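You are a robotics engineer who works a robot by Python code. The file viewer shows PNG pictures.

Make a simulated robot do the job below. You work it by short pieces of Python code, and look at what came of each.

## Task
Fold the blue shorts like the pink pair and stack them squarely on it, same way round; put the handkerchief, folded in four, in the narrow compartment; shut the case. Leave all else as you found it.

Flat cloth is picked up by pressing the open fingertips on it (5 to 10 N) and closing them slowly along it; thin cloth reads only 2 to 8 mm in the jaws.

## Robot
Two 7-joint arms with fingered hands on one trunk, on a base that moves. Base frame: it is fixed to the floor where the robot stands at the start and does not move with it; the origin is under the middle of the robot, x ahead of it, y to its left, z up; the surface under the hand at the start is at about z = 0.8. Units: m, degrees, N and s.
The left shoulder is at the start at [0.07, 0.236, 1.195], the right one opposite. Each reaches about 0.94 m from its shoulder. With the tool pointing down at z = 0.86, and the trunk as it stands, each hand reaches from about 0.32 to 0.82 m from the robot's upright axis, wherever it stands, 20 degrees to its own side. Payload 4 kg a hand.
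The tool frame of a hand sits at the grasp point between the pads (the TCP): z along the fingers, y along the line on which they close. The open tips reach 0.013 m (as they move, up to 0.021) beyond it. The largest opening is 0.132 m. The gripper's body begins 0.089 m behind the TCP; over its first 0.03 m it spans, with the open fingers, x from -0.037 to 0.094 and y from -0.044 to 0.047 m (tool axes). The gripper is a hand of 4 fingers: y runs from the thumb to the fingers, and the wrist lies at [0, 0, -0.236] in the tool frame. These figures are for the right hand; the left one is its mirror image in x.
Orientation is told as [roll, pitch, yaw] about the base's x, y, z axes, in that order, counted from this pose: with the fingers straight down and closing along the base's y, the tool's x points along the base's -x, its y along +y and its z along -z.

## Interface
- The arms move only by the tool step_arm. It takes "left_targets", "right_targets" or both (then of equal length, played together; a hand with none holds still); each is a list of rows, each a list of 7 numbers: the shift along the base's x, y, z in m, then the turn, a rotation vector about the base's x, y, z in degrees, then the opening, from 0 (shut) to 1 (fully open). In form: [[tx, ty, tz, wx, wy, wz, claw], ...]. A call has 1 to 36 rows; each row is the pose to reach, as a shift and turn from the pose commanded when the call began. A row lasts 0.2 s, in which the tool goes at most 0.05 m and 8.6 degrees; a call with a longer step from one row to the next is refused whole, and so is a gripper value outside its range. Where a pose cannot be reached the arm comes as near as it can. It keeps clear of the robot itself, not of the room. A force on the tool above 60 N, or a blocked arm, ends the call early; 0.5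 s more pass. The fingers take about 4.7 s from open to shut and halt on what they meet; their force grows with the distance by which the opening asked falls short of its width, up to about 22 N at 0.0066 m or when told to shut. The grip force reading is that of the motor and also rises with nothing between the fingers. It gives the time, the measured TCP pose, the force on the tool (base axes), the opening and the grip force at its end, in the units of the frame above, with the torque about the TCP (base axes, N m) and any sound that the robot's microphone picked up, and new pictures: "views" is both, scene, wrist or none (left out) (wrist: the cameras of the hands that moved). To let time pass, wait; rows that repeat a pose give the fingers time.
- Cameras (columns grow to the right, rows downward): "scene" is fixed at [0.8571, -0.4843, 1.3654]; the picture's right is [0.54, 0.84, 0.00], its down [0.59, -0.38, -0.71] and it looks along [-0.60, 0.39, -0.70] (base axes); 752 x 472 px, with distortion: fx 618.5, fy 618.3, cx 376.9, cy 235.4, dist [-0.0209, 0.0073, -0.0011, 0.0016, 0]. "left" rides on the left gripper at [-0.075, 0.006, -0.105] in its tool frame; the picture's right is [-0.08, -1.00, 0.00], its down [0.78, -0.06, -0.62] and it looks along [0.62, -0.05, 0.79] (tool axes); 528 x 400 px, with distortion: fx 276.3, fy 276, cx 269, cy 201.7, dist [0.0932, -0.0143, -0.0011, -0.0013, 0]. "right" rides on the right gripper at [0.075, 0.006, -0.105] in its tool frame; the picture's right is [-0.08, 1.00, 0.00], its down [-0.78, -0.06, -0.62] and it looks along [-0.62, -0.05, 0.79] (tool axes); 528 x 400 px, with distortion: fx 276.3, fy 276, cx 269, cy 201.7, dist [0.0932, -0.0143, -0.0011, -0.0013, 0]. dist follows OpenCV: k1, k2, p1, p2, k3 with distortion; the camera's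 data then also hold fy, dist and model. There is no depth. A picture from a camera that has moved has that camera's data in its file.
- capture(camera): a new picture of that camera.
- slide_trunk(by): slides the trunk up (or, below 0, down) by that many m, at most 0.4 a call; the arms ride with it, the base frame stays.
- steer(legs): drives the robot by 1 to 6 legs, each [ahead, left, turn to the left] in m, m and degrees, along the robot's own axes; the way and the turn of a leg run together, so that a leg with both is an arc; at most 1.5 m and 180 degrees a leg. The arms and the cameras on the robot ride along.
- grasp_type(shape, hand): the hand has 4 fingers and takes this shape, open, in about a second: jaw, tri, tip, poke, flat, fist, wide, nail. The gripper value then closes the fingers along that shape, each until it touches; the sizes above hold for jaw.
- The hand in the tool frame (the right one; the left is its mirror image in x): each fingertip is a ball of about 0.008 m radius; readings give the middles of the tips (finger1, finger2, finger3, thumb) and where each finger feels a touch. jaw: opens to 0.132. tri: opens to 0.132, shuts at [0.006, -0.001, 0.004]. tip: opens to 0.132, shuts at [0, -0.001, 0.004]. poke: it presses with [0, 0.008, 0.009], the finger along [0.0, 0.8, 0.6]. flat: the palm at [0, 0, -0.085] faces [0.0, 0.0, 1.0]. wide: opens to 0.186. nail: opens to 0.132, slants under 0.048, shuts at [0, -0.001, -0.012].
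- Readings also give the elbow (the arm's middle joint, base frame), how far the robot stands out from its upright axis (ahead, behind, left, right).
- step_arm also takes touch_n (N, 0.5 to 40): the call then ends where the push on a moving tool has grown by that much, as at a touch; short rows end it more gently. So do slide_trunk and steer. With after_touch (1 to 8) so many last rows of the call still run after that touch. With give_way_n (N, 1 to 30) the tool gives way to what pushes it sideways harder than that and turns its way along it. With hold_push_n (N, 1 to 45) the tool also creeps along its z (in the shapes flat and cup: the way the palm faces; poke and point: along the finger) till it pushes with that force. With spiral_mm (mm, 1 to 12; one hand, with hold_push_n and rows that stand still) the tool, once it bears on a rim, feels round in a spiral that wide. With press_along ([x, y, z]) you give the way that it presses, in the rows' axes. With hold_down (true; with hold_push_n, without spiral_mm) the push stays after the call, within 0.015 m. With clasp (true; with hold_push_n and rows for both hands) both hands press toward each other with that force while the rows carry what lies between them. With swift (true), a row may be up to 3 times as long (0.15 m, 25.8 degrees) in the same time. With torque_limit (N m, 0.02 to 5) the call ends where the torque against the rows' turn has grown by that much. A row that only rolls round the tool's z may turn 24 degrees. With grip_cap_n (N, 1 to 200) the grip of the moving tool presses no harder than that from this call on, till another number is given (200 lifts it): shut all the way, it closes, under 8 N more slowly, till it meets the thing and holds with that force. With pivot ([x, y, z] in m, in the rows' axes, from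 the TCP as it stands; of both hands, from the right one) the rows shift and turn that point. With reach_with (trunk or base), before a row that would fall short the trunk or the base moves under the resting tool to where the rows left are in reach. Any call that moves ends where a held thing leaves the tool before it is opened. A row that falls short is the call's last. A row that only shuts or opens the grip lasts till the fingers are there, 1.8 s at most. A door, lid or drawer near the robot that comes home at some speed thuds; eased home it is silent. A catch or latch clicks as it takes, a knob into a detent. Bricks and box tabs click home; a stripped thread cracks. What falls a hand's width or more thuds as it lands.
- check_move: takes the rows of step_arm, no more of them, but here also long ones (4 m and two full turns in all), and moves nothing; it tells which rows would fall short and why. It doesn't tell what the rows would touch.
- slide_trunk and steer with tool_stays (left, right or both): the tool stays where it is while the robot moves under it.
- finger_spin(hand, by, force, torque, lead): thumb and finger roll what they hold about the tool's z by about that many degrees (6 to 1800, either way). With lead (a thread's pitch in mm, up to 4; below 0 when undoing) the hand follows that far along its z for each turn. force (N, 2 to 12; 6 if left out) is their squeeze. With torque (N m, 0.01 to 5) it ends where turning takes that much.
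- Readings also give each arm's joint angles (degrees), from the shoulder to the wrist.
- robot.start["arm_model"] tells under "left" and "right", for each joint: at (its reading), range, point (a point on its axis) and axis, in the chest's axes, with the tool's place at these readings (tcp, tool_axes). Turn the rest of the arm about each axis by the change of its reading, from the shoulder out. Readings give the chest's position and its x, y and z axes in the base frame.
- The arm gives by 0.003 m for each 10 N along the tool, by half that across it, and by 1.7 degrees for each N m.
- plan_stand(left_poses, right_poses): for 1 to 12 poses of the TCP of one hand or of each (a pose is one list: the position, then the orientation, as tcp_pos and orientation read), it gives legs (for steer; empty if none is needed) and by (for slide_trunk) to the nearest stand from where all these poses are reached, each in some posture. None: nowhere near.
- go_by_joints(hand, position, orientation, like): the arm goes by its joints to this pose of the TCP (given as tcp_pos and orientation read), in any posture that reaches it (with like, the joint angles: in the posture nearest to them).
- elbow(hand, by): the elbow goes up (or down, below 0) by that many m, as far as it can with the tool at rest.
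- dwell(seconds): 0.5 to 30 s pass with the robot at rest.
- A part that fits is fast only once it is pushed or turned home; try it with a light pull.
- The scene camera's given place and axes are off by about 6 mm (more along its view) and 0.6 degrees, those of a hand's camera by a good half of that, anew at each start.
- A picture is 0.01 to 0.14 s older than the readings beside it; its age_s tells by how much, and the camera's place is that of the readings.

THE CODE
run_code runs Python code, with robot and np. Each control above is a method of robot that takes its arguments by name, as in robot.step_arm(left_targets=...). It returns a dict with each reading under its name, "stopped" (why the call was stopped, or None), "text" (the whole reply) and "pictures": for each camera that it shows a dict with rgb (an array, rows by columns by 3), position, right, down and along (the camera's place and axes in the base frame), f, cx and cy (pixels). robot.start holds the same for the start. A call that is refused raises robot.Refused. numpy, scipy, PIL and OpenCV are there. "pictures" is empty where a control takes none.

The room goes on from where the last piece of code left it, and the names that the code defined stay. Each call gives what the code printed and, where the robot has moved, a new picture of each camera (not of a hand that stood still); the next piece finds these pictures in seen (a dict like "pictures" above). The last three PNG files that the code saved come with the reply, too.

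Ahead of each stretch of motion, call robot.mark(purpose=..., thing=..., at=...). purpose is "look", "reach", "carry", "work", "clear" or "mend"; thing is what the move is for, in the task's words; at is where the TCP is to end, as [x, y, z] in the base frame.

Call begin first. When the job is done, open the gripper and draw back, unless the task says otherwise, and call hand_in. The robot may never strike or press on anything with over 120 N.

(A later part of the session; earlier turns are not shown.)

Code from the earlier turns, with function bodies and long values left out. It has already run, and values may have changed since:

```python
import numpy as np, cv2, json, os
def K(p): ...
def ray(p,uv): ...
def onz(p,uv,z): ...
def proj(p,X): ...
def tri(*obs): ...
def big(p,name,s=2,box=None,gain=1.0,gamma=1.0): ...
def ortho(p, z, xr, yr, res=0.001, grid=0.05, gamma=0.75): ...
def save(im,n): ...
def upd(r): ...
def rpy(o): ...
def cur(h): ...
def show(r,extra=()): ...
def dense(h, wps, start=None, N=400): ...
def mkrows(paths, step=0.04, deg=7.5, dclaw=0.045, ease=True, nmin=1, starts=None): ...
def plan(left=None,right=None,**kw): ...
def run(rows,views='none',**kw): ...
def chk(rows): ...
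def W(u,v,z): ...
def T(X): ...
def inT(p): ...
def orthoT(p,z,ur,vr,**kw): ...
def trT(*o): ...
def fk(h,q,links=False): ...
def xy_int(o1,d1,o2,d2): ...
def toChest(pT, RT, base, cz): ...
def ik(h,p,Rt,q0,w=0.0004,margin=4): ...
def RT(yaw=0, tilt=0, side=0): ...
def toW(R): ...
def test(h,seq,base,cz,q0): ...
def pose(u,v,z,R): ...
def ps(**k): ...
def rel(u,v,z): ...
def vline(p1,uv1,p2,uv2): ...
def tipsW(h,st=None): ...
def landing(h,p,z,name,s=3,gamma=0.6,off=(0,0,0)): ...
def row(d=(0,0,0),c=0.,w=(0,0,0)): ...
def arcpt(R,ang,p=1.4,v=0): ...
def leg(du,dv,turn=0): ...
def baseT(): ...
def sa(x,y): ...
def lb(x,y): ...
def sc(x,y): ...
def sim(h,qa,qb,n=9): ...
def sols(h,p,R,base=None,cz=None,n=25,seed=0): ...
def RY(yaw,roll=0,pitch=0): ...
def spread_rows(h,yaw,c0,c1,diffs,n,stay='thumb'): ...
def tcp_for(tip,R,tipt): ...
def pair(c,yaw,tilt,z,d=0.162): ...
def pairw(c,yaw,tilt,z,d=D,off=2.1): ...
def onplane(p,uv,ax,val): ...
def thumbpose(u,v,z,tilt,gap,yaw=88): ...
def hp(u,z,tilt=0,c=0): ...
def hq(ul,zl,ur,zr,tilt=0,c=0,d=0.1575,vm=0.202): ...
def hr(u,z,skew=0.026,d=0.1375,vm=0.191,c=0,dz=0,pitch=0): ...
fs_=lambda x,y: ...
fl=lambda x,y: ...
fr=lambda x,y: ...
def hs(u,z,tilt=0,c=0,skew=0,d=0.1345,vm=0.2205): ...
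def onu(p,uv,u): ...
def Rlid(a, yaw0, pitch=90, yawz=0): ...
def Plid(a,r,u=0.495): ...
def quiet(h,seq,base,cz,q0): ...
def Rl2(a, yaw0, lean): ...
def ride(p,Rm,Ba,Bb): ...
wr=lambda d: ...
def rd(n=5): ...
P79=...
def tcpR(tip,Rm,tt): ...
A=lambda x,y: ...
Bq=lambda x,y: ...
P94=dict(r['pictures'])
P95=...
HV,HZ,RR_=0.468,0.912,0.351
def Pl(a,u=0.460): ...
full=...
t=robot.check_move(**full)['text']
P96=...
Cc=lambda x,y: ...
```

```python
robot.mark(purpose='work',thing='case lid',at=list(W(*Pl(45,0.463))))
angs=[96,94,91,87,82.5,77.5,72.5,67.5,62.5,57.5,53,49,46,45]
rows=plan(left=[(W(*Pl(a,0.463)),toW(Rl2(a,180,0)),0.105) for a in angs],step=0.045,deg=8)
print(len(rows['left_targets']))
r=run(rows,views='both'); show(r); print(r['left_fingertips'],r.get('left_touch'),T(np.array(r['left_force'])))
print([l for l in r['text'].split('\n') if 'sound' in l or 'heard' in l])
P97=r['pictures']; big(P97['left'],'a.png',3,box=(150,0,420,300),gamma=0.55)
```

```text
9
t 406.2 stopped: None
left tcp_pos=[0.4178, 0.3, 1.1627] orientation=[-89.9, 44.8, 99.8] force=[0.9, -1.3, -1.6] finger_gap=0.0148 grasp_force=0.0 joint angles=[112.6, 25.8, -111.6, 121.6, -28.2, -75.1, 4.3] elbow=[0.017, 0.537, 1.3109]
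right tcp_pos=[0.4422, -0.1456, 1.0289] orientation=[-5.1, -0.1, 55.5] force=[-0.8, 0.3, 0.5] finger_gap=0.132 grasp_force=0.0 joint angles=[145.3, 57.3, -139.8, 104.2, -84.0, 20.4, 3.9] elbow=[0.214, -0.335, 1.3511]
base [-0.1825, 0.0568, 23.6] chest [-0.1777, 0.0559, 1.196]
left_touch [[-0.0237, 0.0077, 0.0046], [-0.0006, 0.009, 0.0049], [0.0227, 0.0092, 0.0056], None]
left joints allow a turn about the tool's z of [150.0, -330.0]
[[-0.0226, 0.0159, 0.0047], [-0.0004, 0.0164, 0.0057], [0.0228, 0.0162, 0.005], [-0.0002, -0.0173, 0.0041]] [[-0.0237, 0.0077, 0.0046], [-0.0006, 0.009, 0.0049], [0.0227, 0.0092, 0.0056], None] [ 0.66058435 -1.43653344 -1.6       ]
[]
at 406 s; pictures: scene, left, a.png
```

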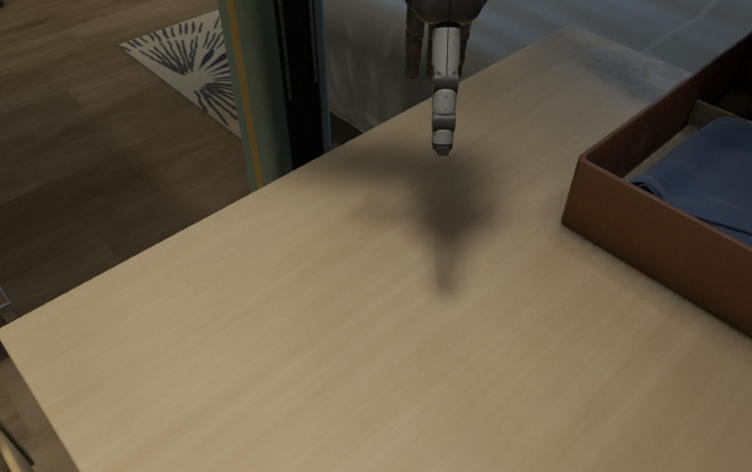

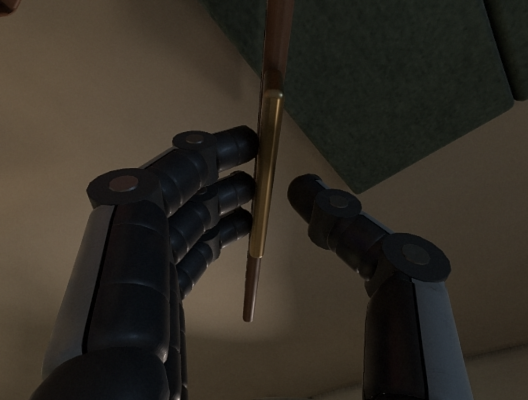

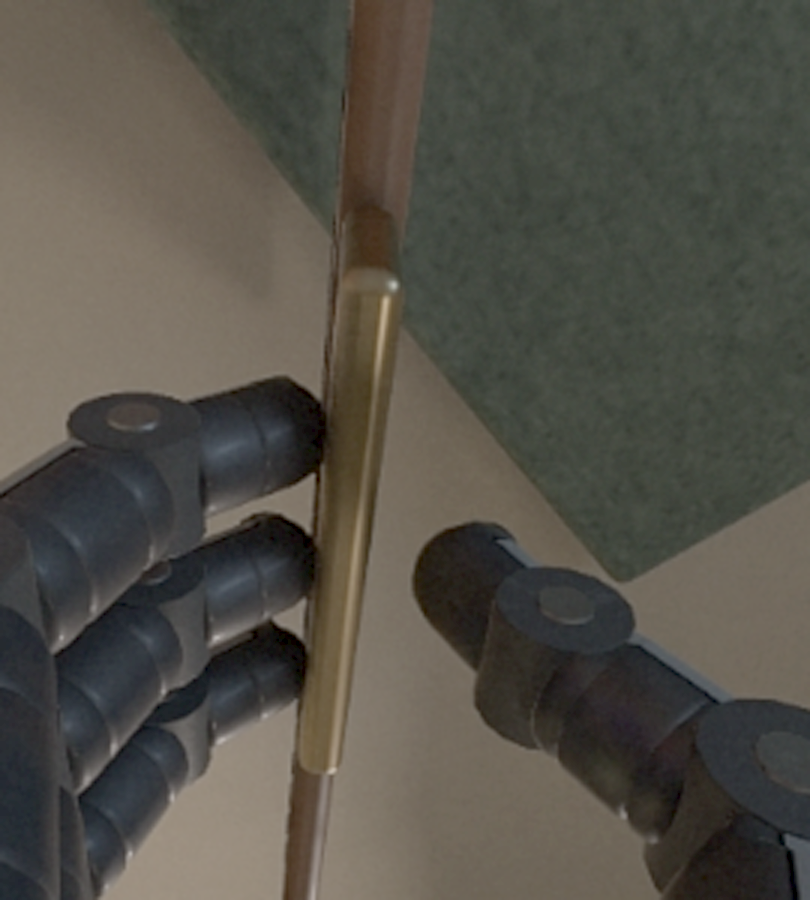

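```python
robot.mark(purpose='work',thing='case lid',at=list(W(*Pl(0,0.463))))
# one flowing call: rows taken from single-pose plans, with shrinking steps
def rowto(h,pW,RW,c):
    rr=plan(**{h:[(pW,RW,c)]},step=0.045,deg=8)[h+'_targets']; return list(rr[-1])
angs=[42,37.5,32.5,27.5,22.5,18,14,10.5,8,6,4.6,3.6,2.8,2.1,1.5,1.0,0.6,0.2]
rws=[rowto('left',W(*Pl(a,0.463)),toW(Rl2(a,180,0)),0.105) for a in angs]
t=robot.check_move(left_targets=rws)['text']; print(t[:200])
if t.startswith('every'):
    r=run({'left_targets':rws},views='both'); show(r); print(r['left_fingertips'],r.get('left_touch'),T(np.array(r['left_force'])))
    print([l for l in r['text'].split('\n') if 'sound' in l or 'heard' in l or 'micro' in l])
    P98=r['pictures']; big(P98['left'],'a.png',2,gamma=0.55); big(P98['scene'],'b.png',4,box=(480,0,752,300),gamma=0.65)
```

```text
every row is in reach
left fingertips at the last pose, as now bent (base frame): [[0.436, 0.221, 0.903], [0.44, 0.199, 0.903], [0.444, 0.176, 0.903], [0.439, 0.198, 0.936]]
t 410.9 stopped: None
left tcp_pos=[0.4344, 0.1978, 0.9184] orientation=[-90.2, 0.0, 100.1] force=[0.3, 0.4, -0.1] finger_gap=0.0142 grasp_force=0.0 joint angles=[93.2, -10.2, -134.0, 94.7, -37.3, -90.6, -8.0] elbow=[0.131, 0.3591, 1.194]
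right tcp_pos=[0.4422, -0.1456, 1.0288] orientation=[-5.1, -0.1, 55.5] force=[-0.7, 0.1, 0.5] finger_gap=0.132 grasp_force=0.0 joint angles=[145.3, 57.2, -139.8, 104.2, -84.0, 20.5, 4.0] elbow=[0.214, -0.3339, 1.3511]
base [-0.1825, 0.0568, 23.6] chest [-0.1776, 0.0554, 1.196]
left joints allow a turn about the tool's z of [210.0, -230.0]
[[-0.0229, 0.015, 0.0048], [0.0, 0.016, 0.0049], [0.0229, 0.0133, 0.0044], [-0.0002, -0.0173, 0.0041]] None [ 0.3649016   0.34182865 -0.1       ]
[]
at 411 s; pictures: scene, left, a.png, b.png
```

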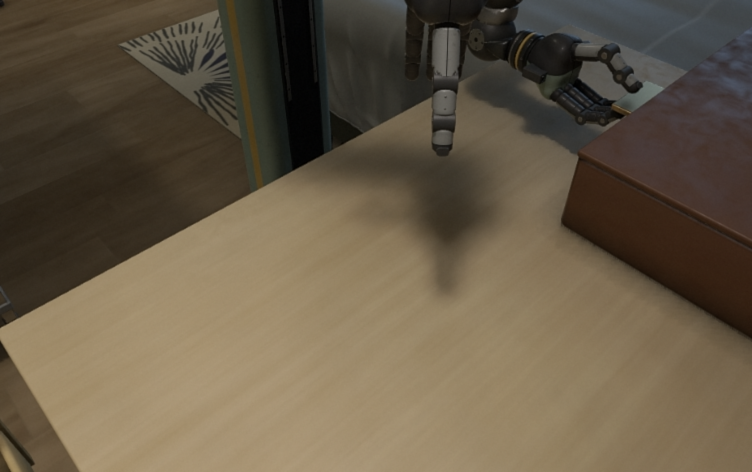

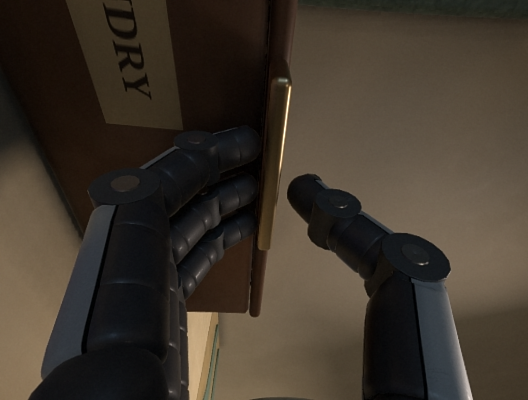

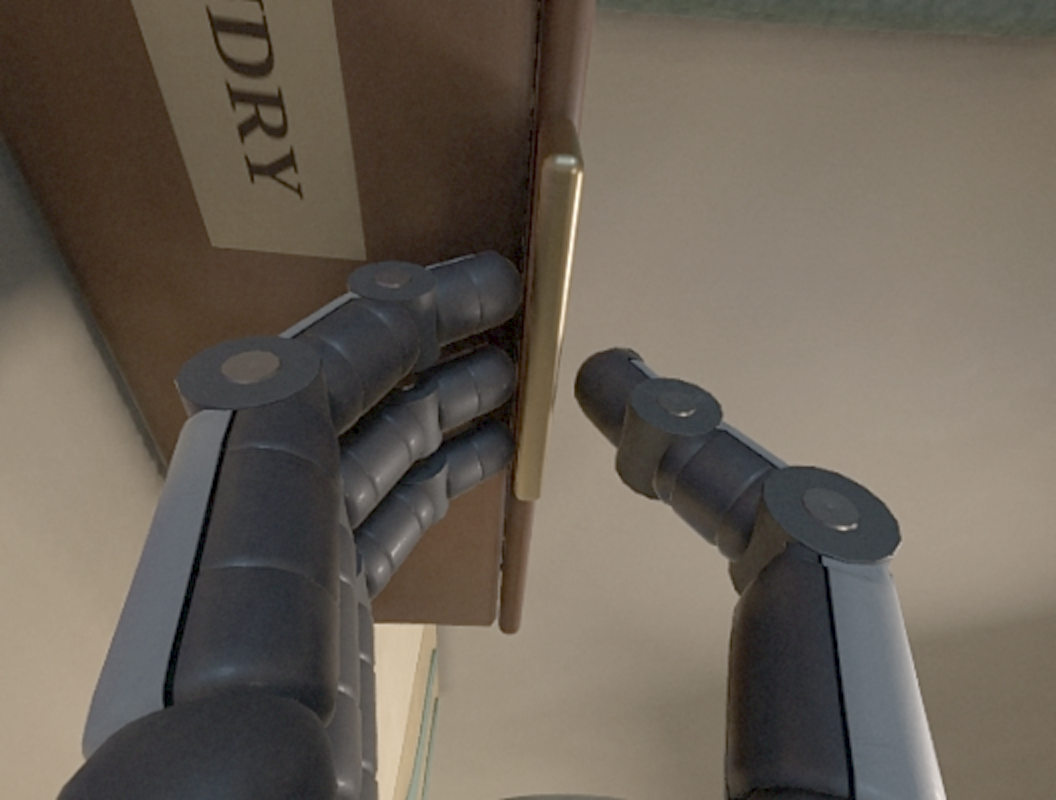

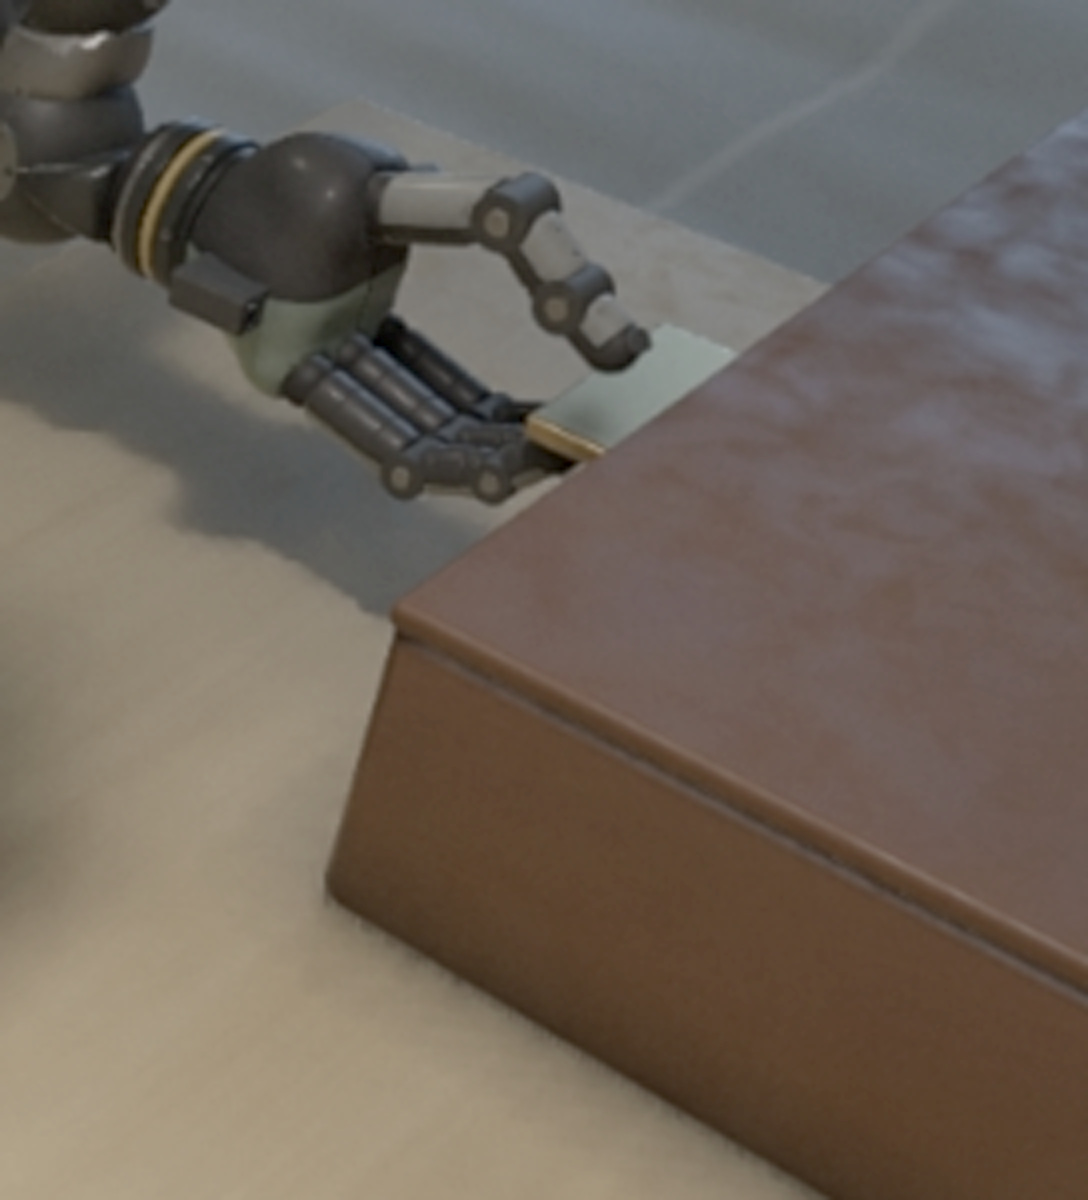

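```python
robot.mark(purpose='clear',thing='case lid',at=list(W(0.335,0.20,1.02)))
rows=plan(left=[(W(0.44,0.117,0.918),None,0.22),(W(0.40,0.125,0.93),None,0.42),(W(0.365,0.16,0.975),toW(Rl2(12,180,0)),0.72),(W(0.335,0.20,1.02),toW(Rl2(25,180,0)),1.0)],step=0.02,deg=6)
t=robot.check_move(**rows)['text']; print(len(rows['left_targets']),t[:200])
if t.startswith('every'):
    r=run(rows,views='both'); show(r); P99=r['pictures']; P99.update(robot.capture(camera='right')['pictures'])
    print([l for l in r['text'].split('\n') if 'sound' in l or 'heard' in l or 'micro' in l])
    big(P99['left'],'a.png',2,gamma=0.55); big(P99['scene'],'b.png',4,box=(480,0,752,350),gamma=0.65); big(P99['right'],'c.png',4,box=(150,170,450,400),gamma=0.55)
```

```text
21 every row is in reach
left fingertips at the last pose, as now bent (base frame): [[0.298, 0.27, 0.997], [0.301, 0.25, 1.007], [0.305, 0.229, 1.017], [0.298, 0.263, 1.036]]
t 415.6 stopped: None
left tcp_pos=[0.2953, 0.2549, 1.0211] orientation=[-90.0, 25.3, 99.8] force=[0.3, 0.6, -0.2] finger_gap=0.089 grasp_force=0.0 joint angles=[97.0, 16.1, -122.3, 133.5, -34.4, -107.2, -1.7] elbow=[0.0709, 0.502, 1.221]
right tcp_pos=[0.4421, -0.1457, 1.0289] orientation=[-5.1, -0.1, 55.5] force=[-0.7, 0.1, 0.5] finger_gap=0.132 grasp_force=0.1 joint angles=[145.2, 57.2, -139.8, 104.1, -83.9, 20.5, 3.8] elbow=[0.214, -0.3339, 1.3511]
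base [-0.1825, 0.0568, 23.6] chest [-0.1786, 0.0557, 1.1961]
left joints allow a turn about the tool's z of [180.0, -180.0]
[]
at 416 s; pictures: scene, left, a.png, b.png, c.png
```

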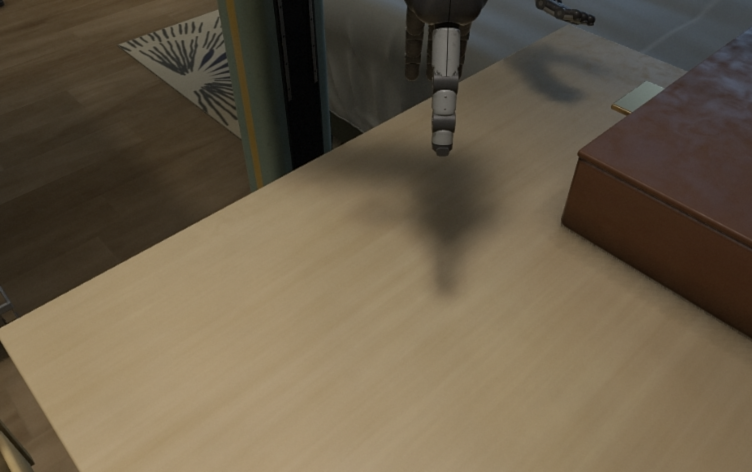

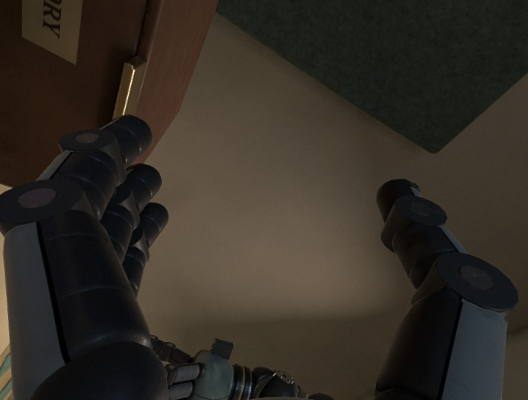

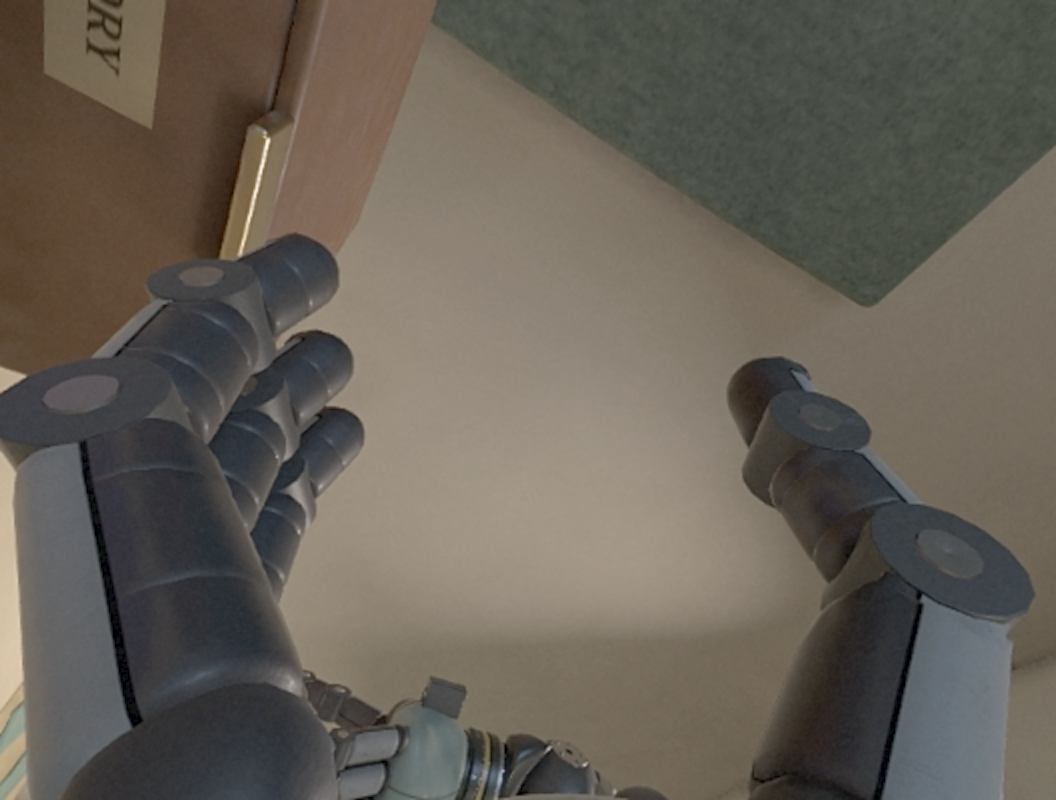

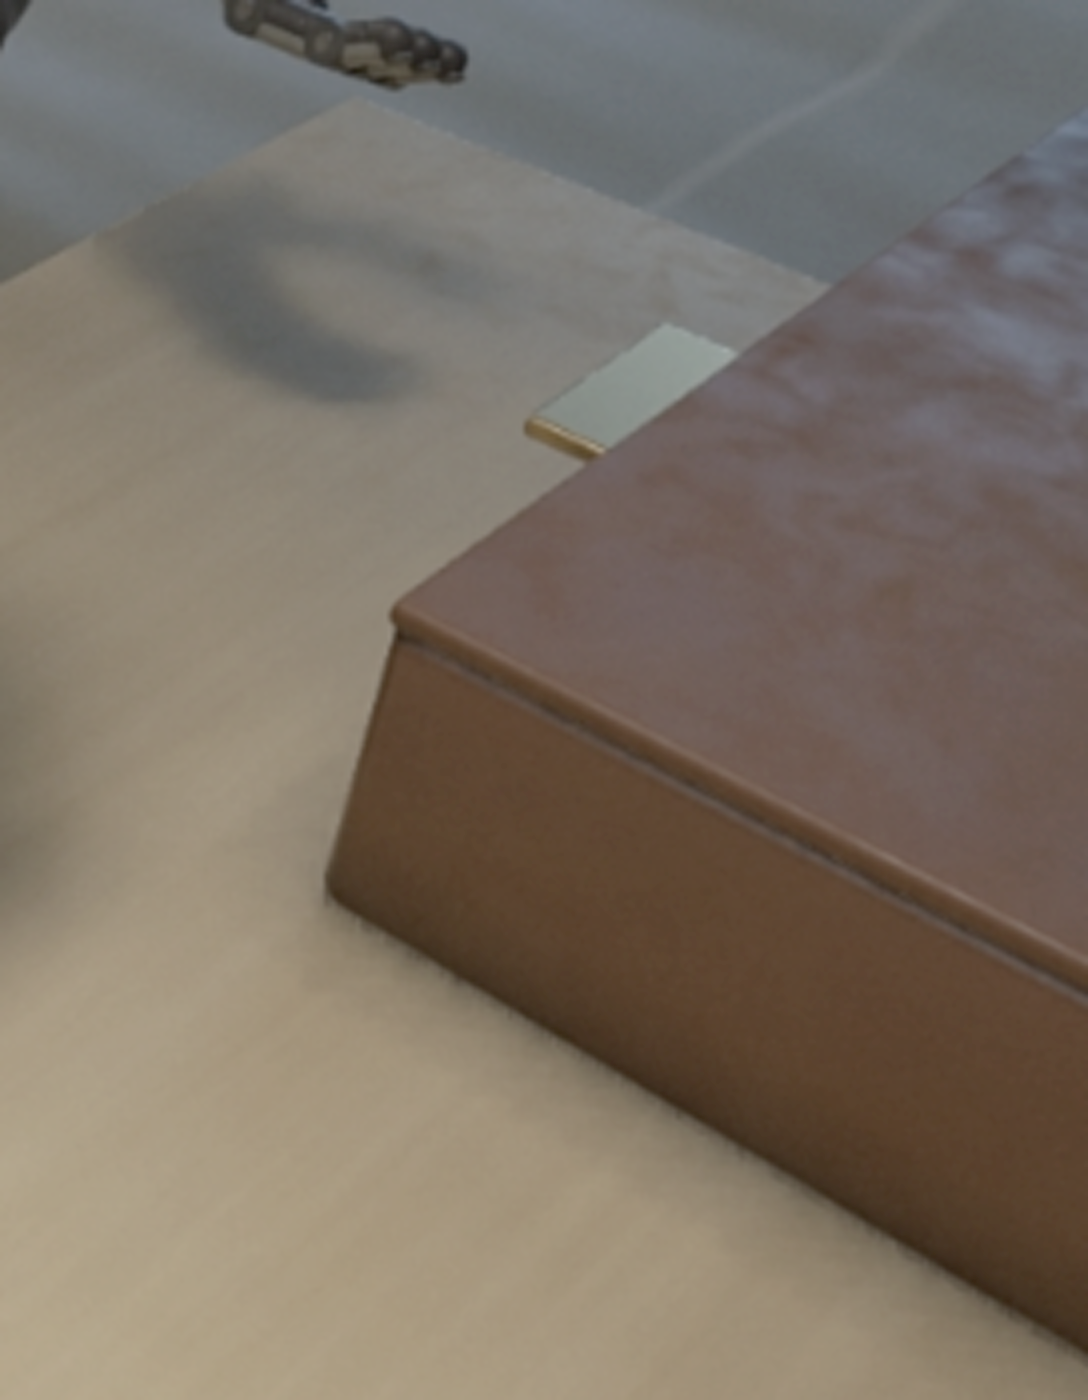

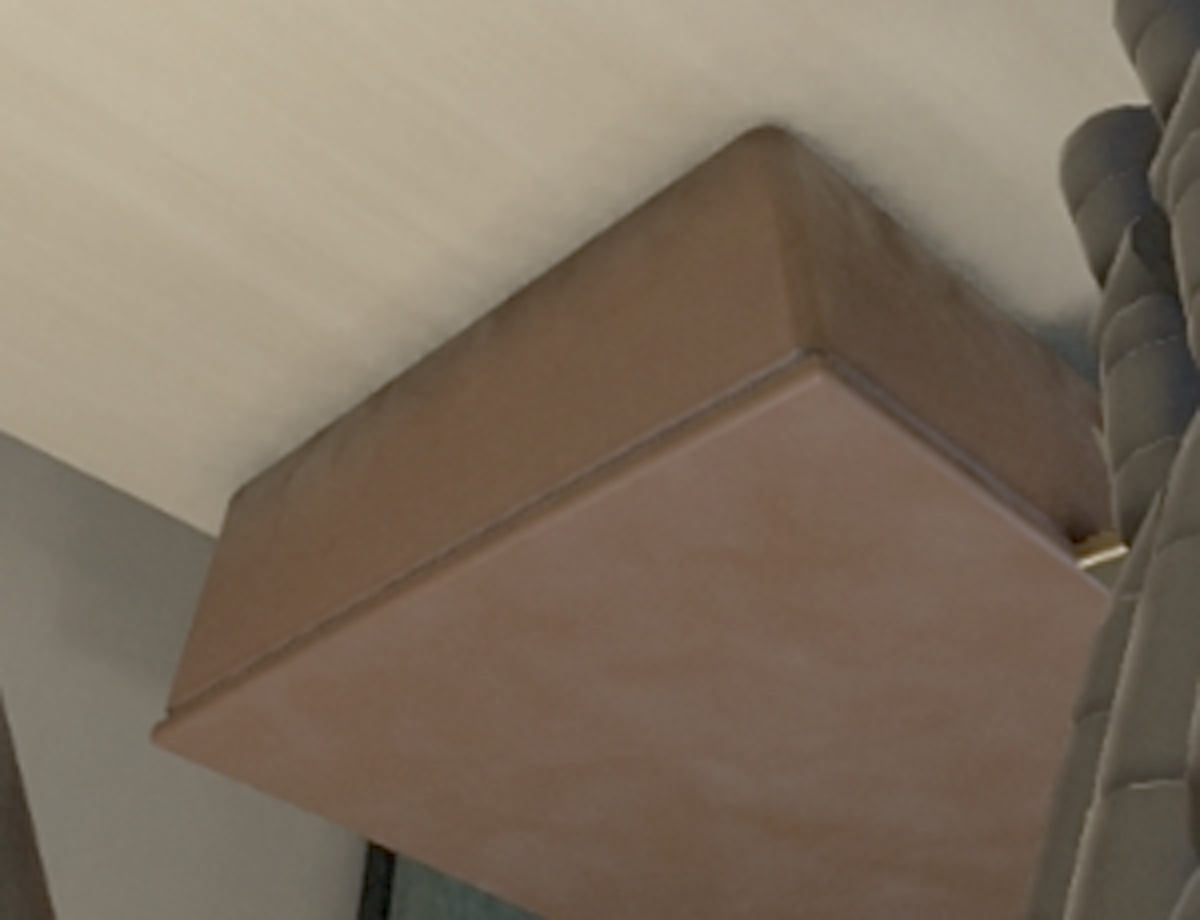

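Request:
hand_in()

```text
Handed in.
```

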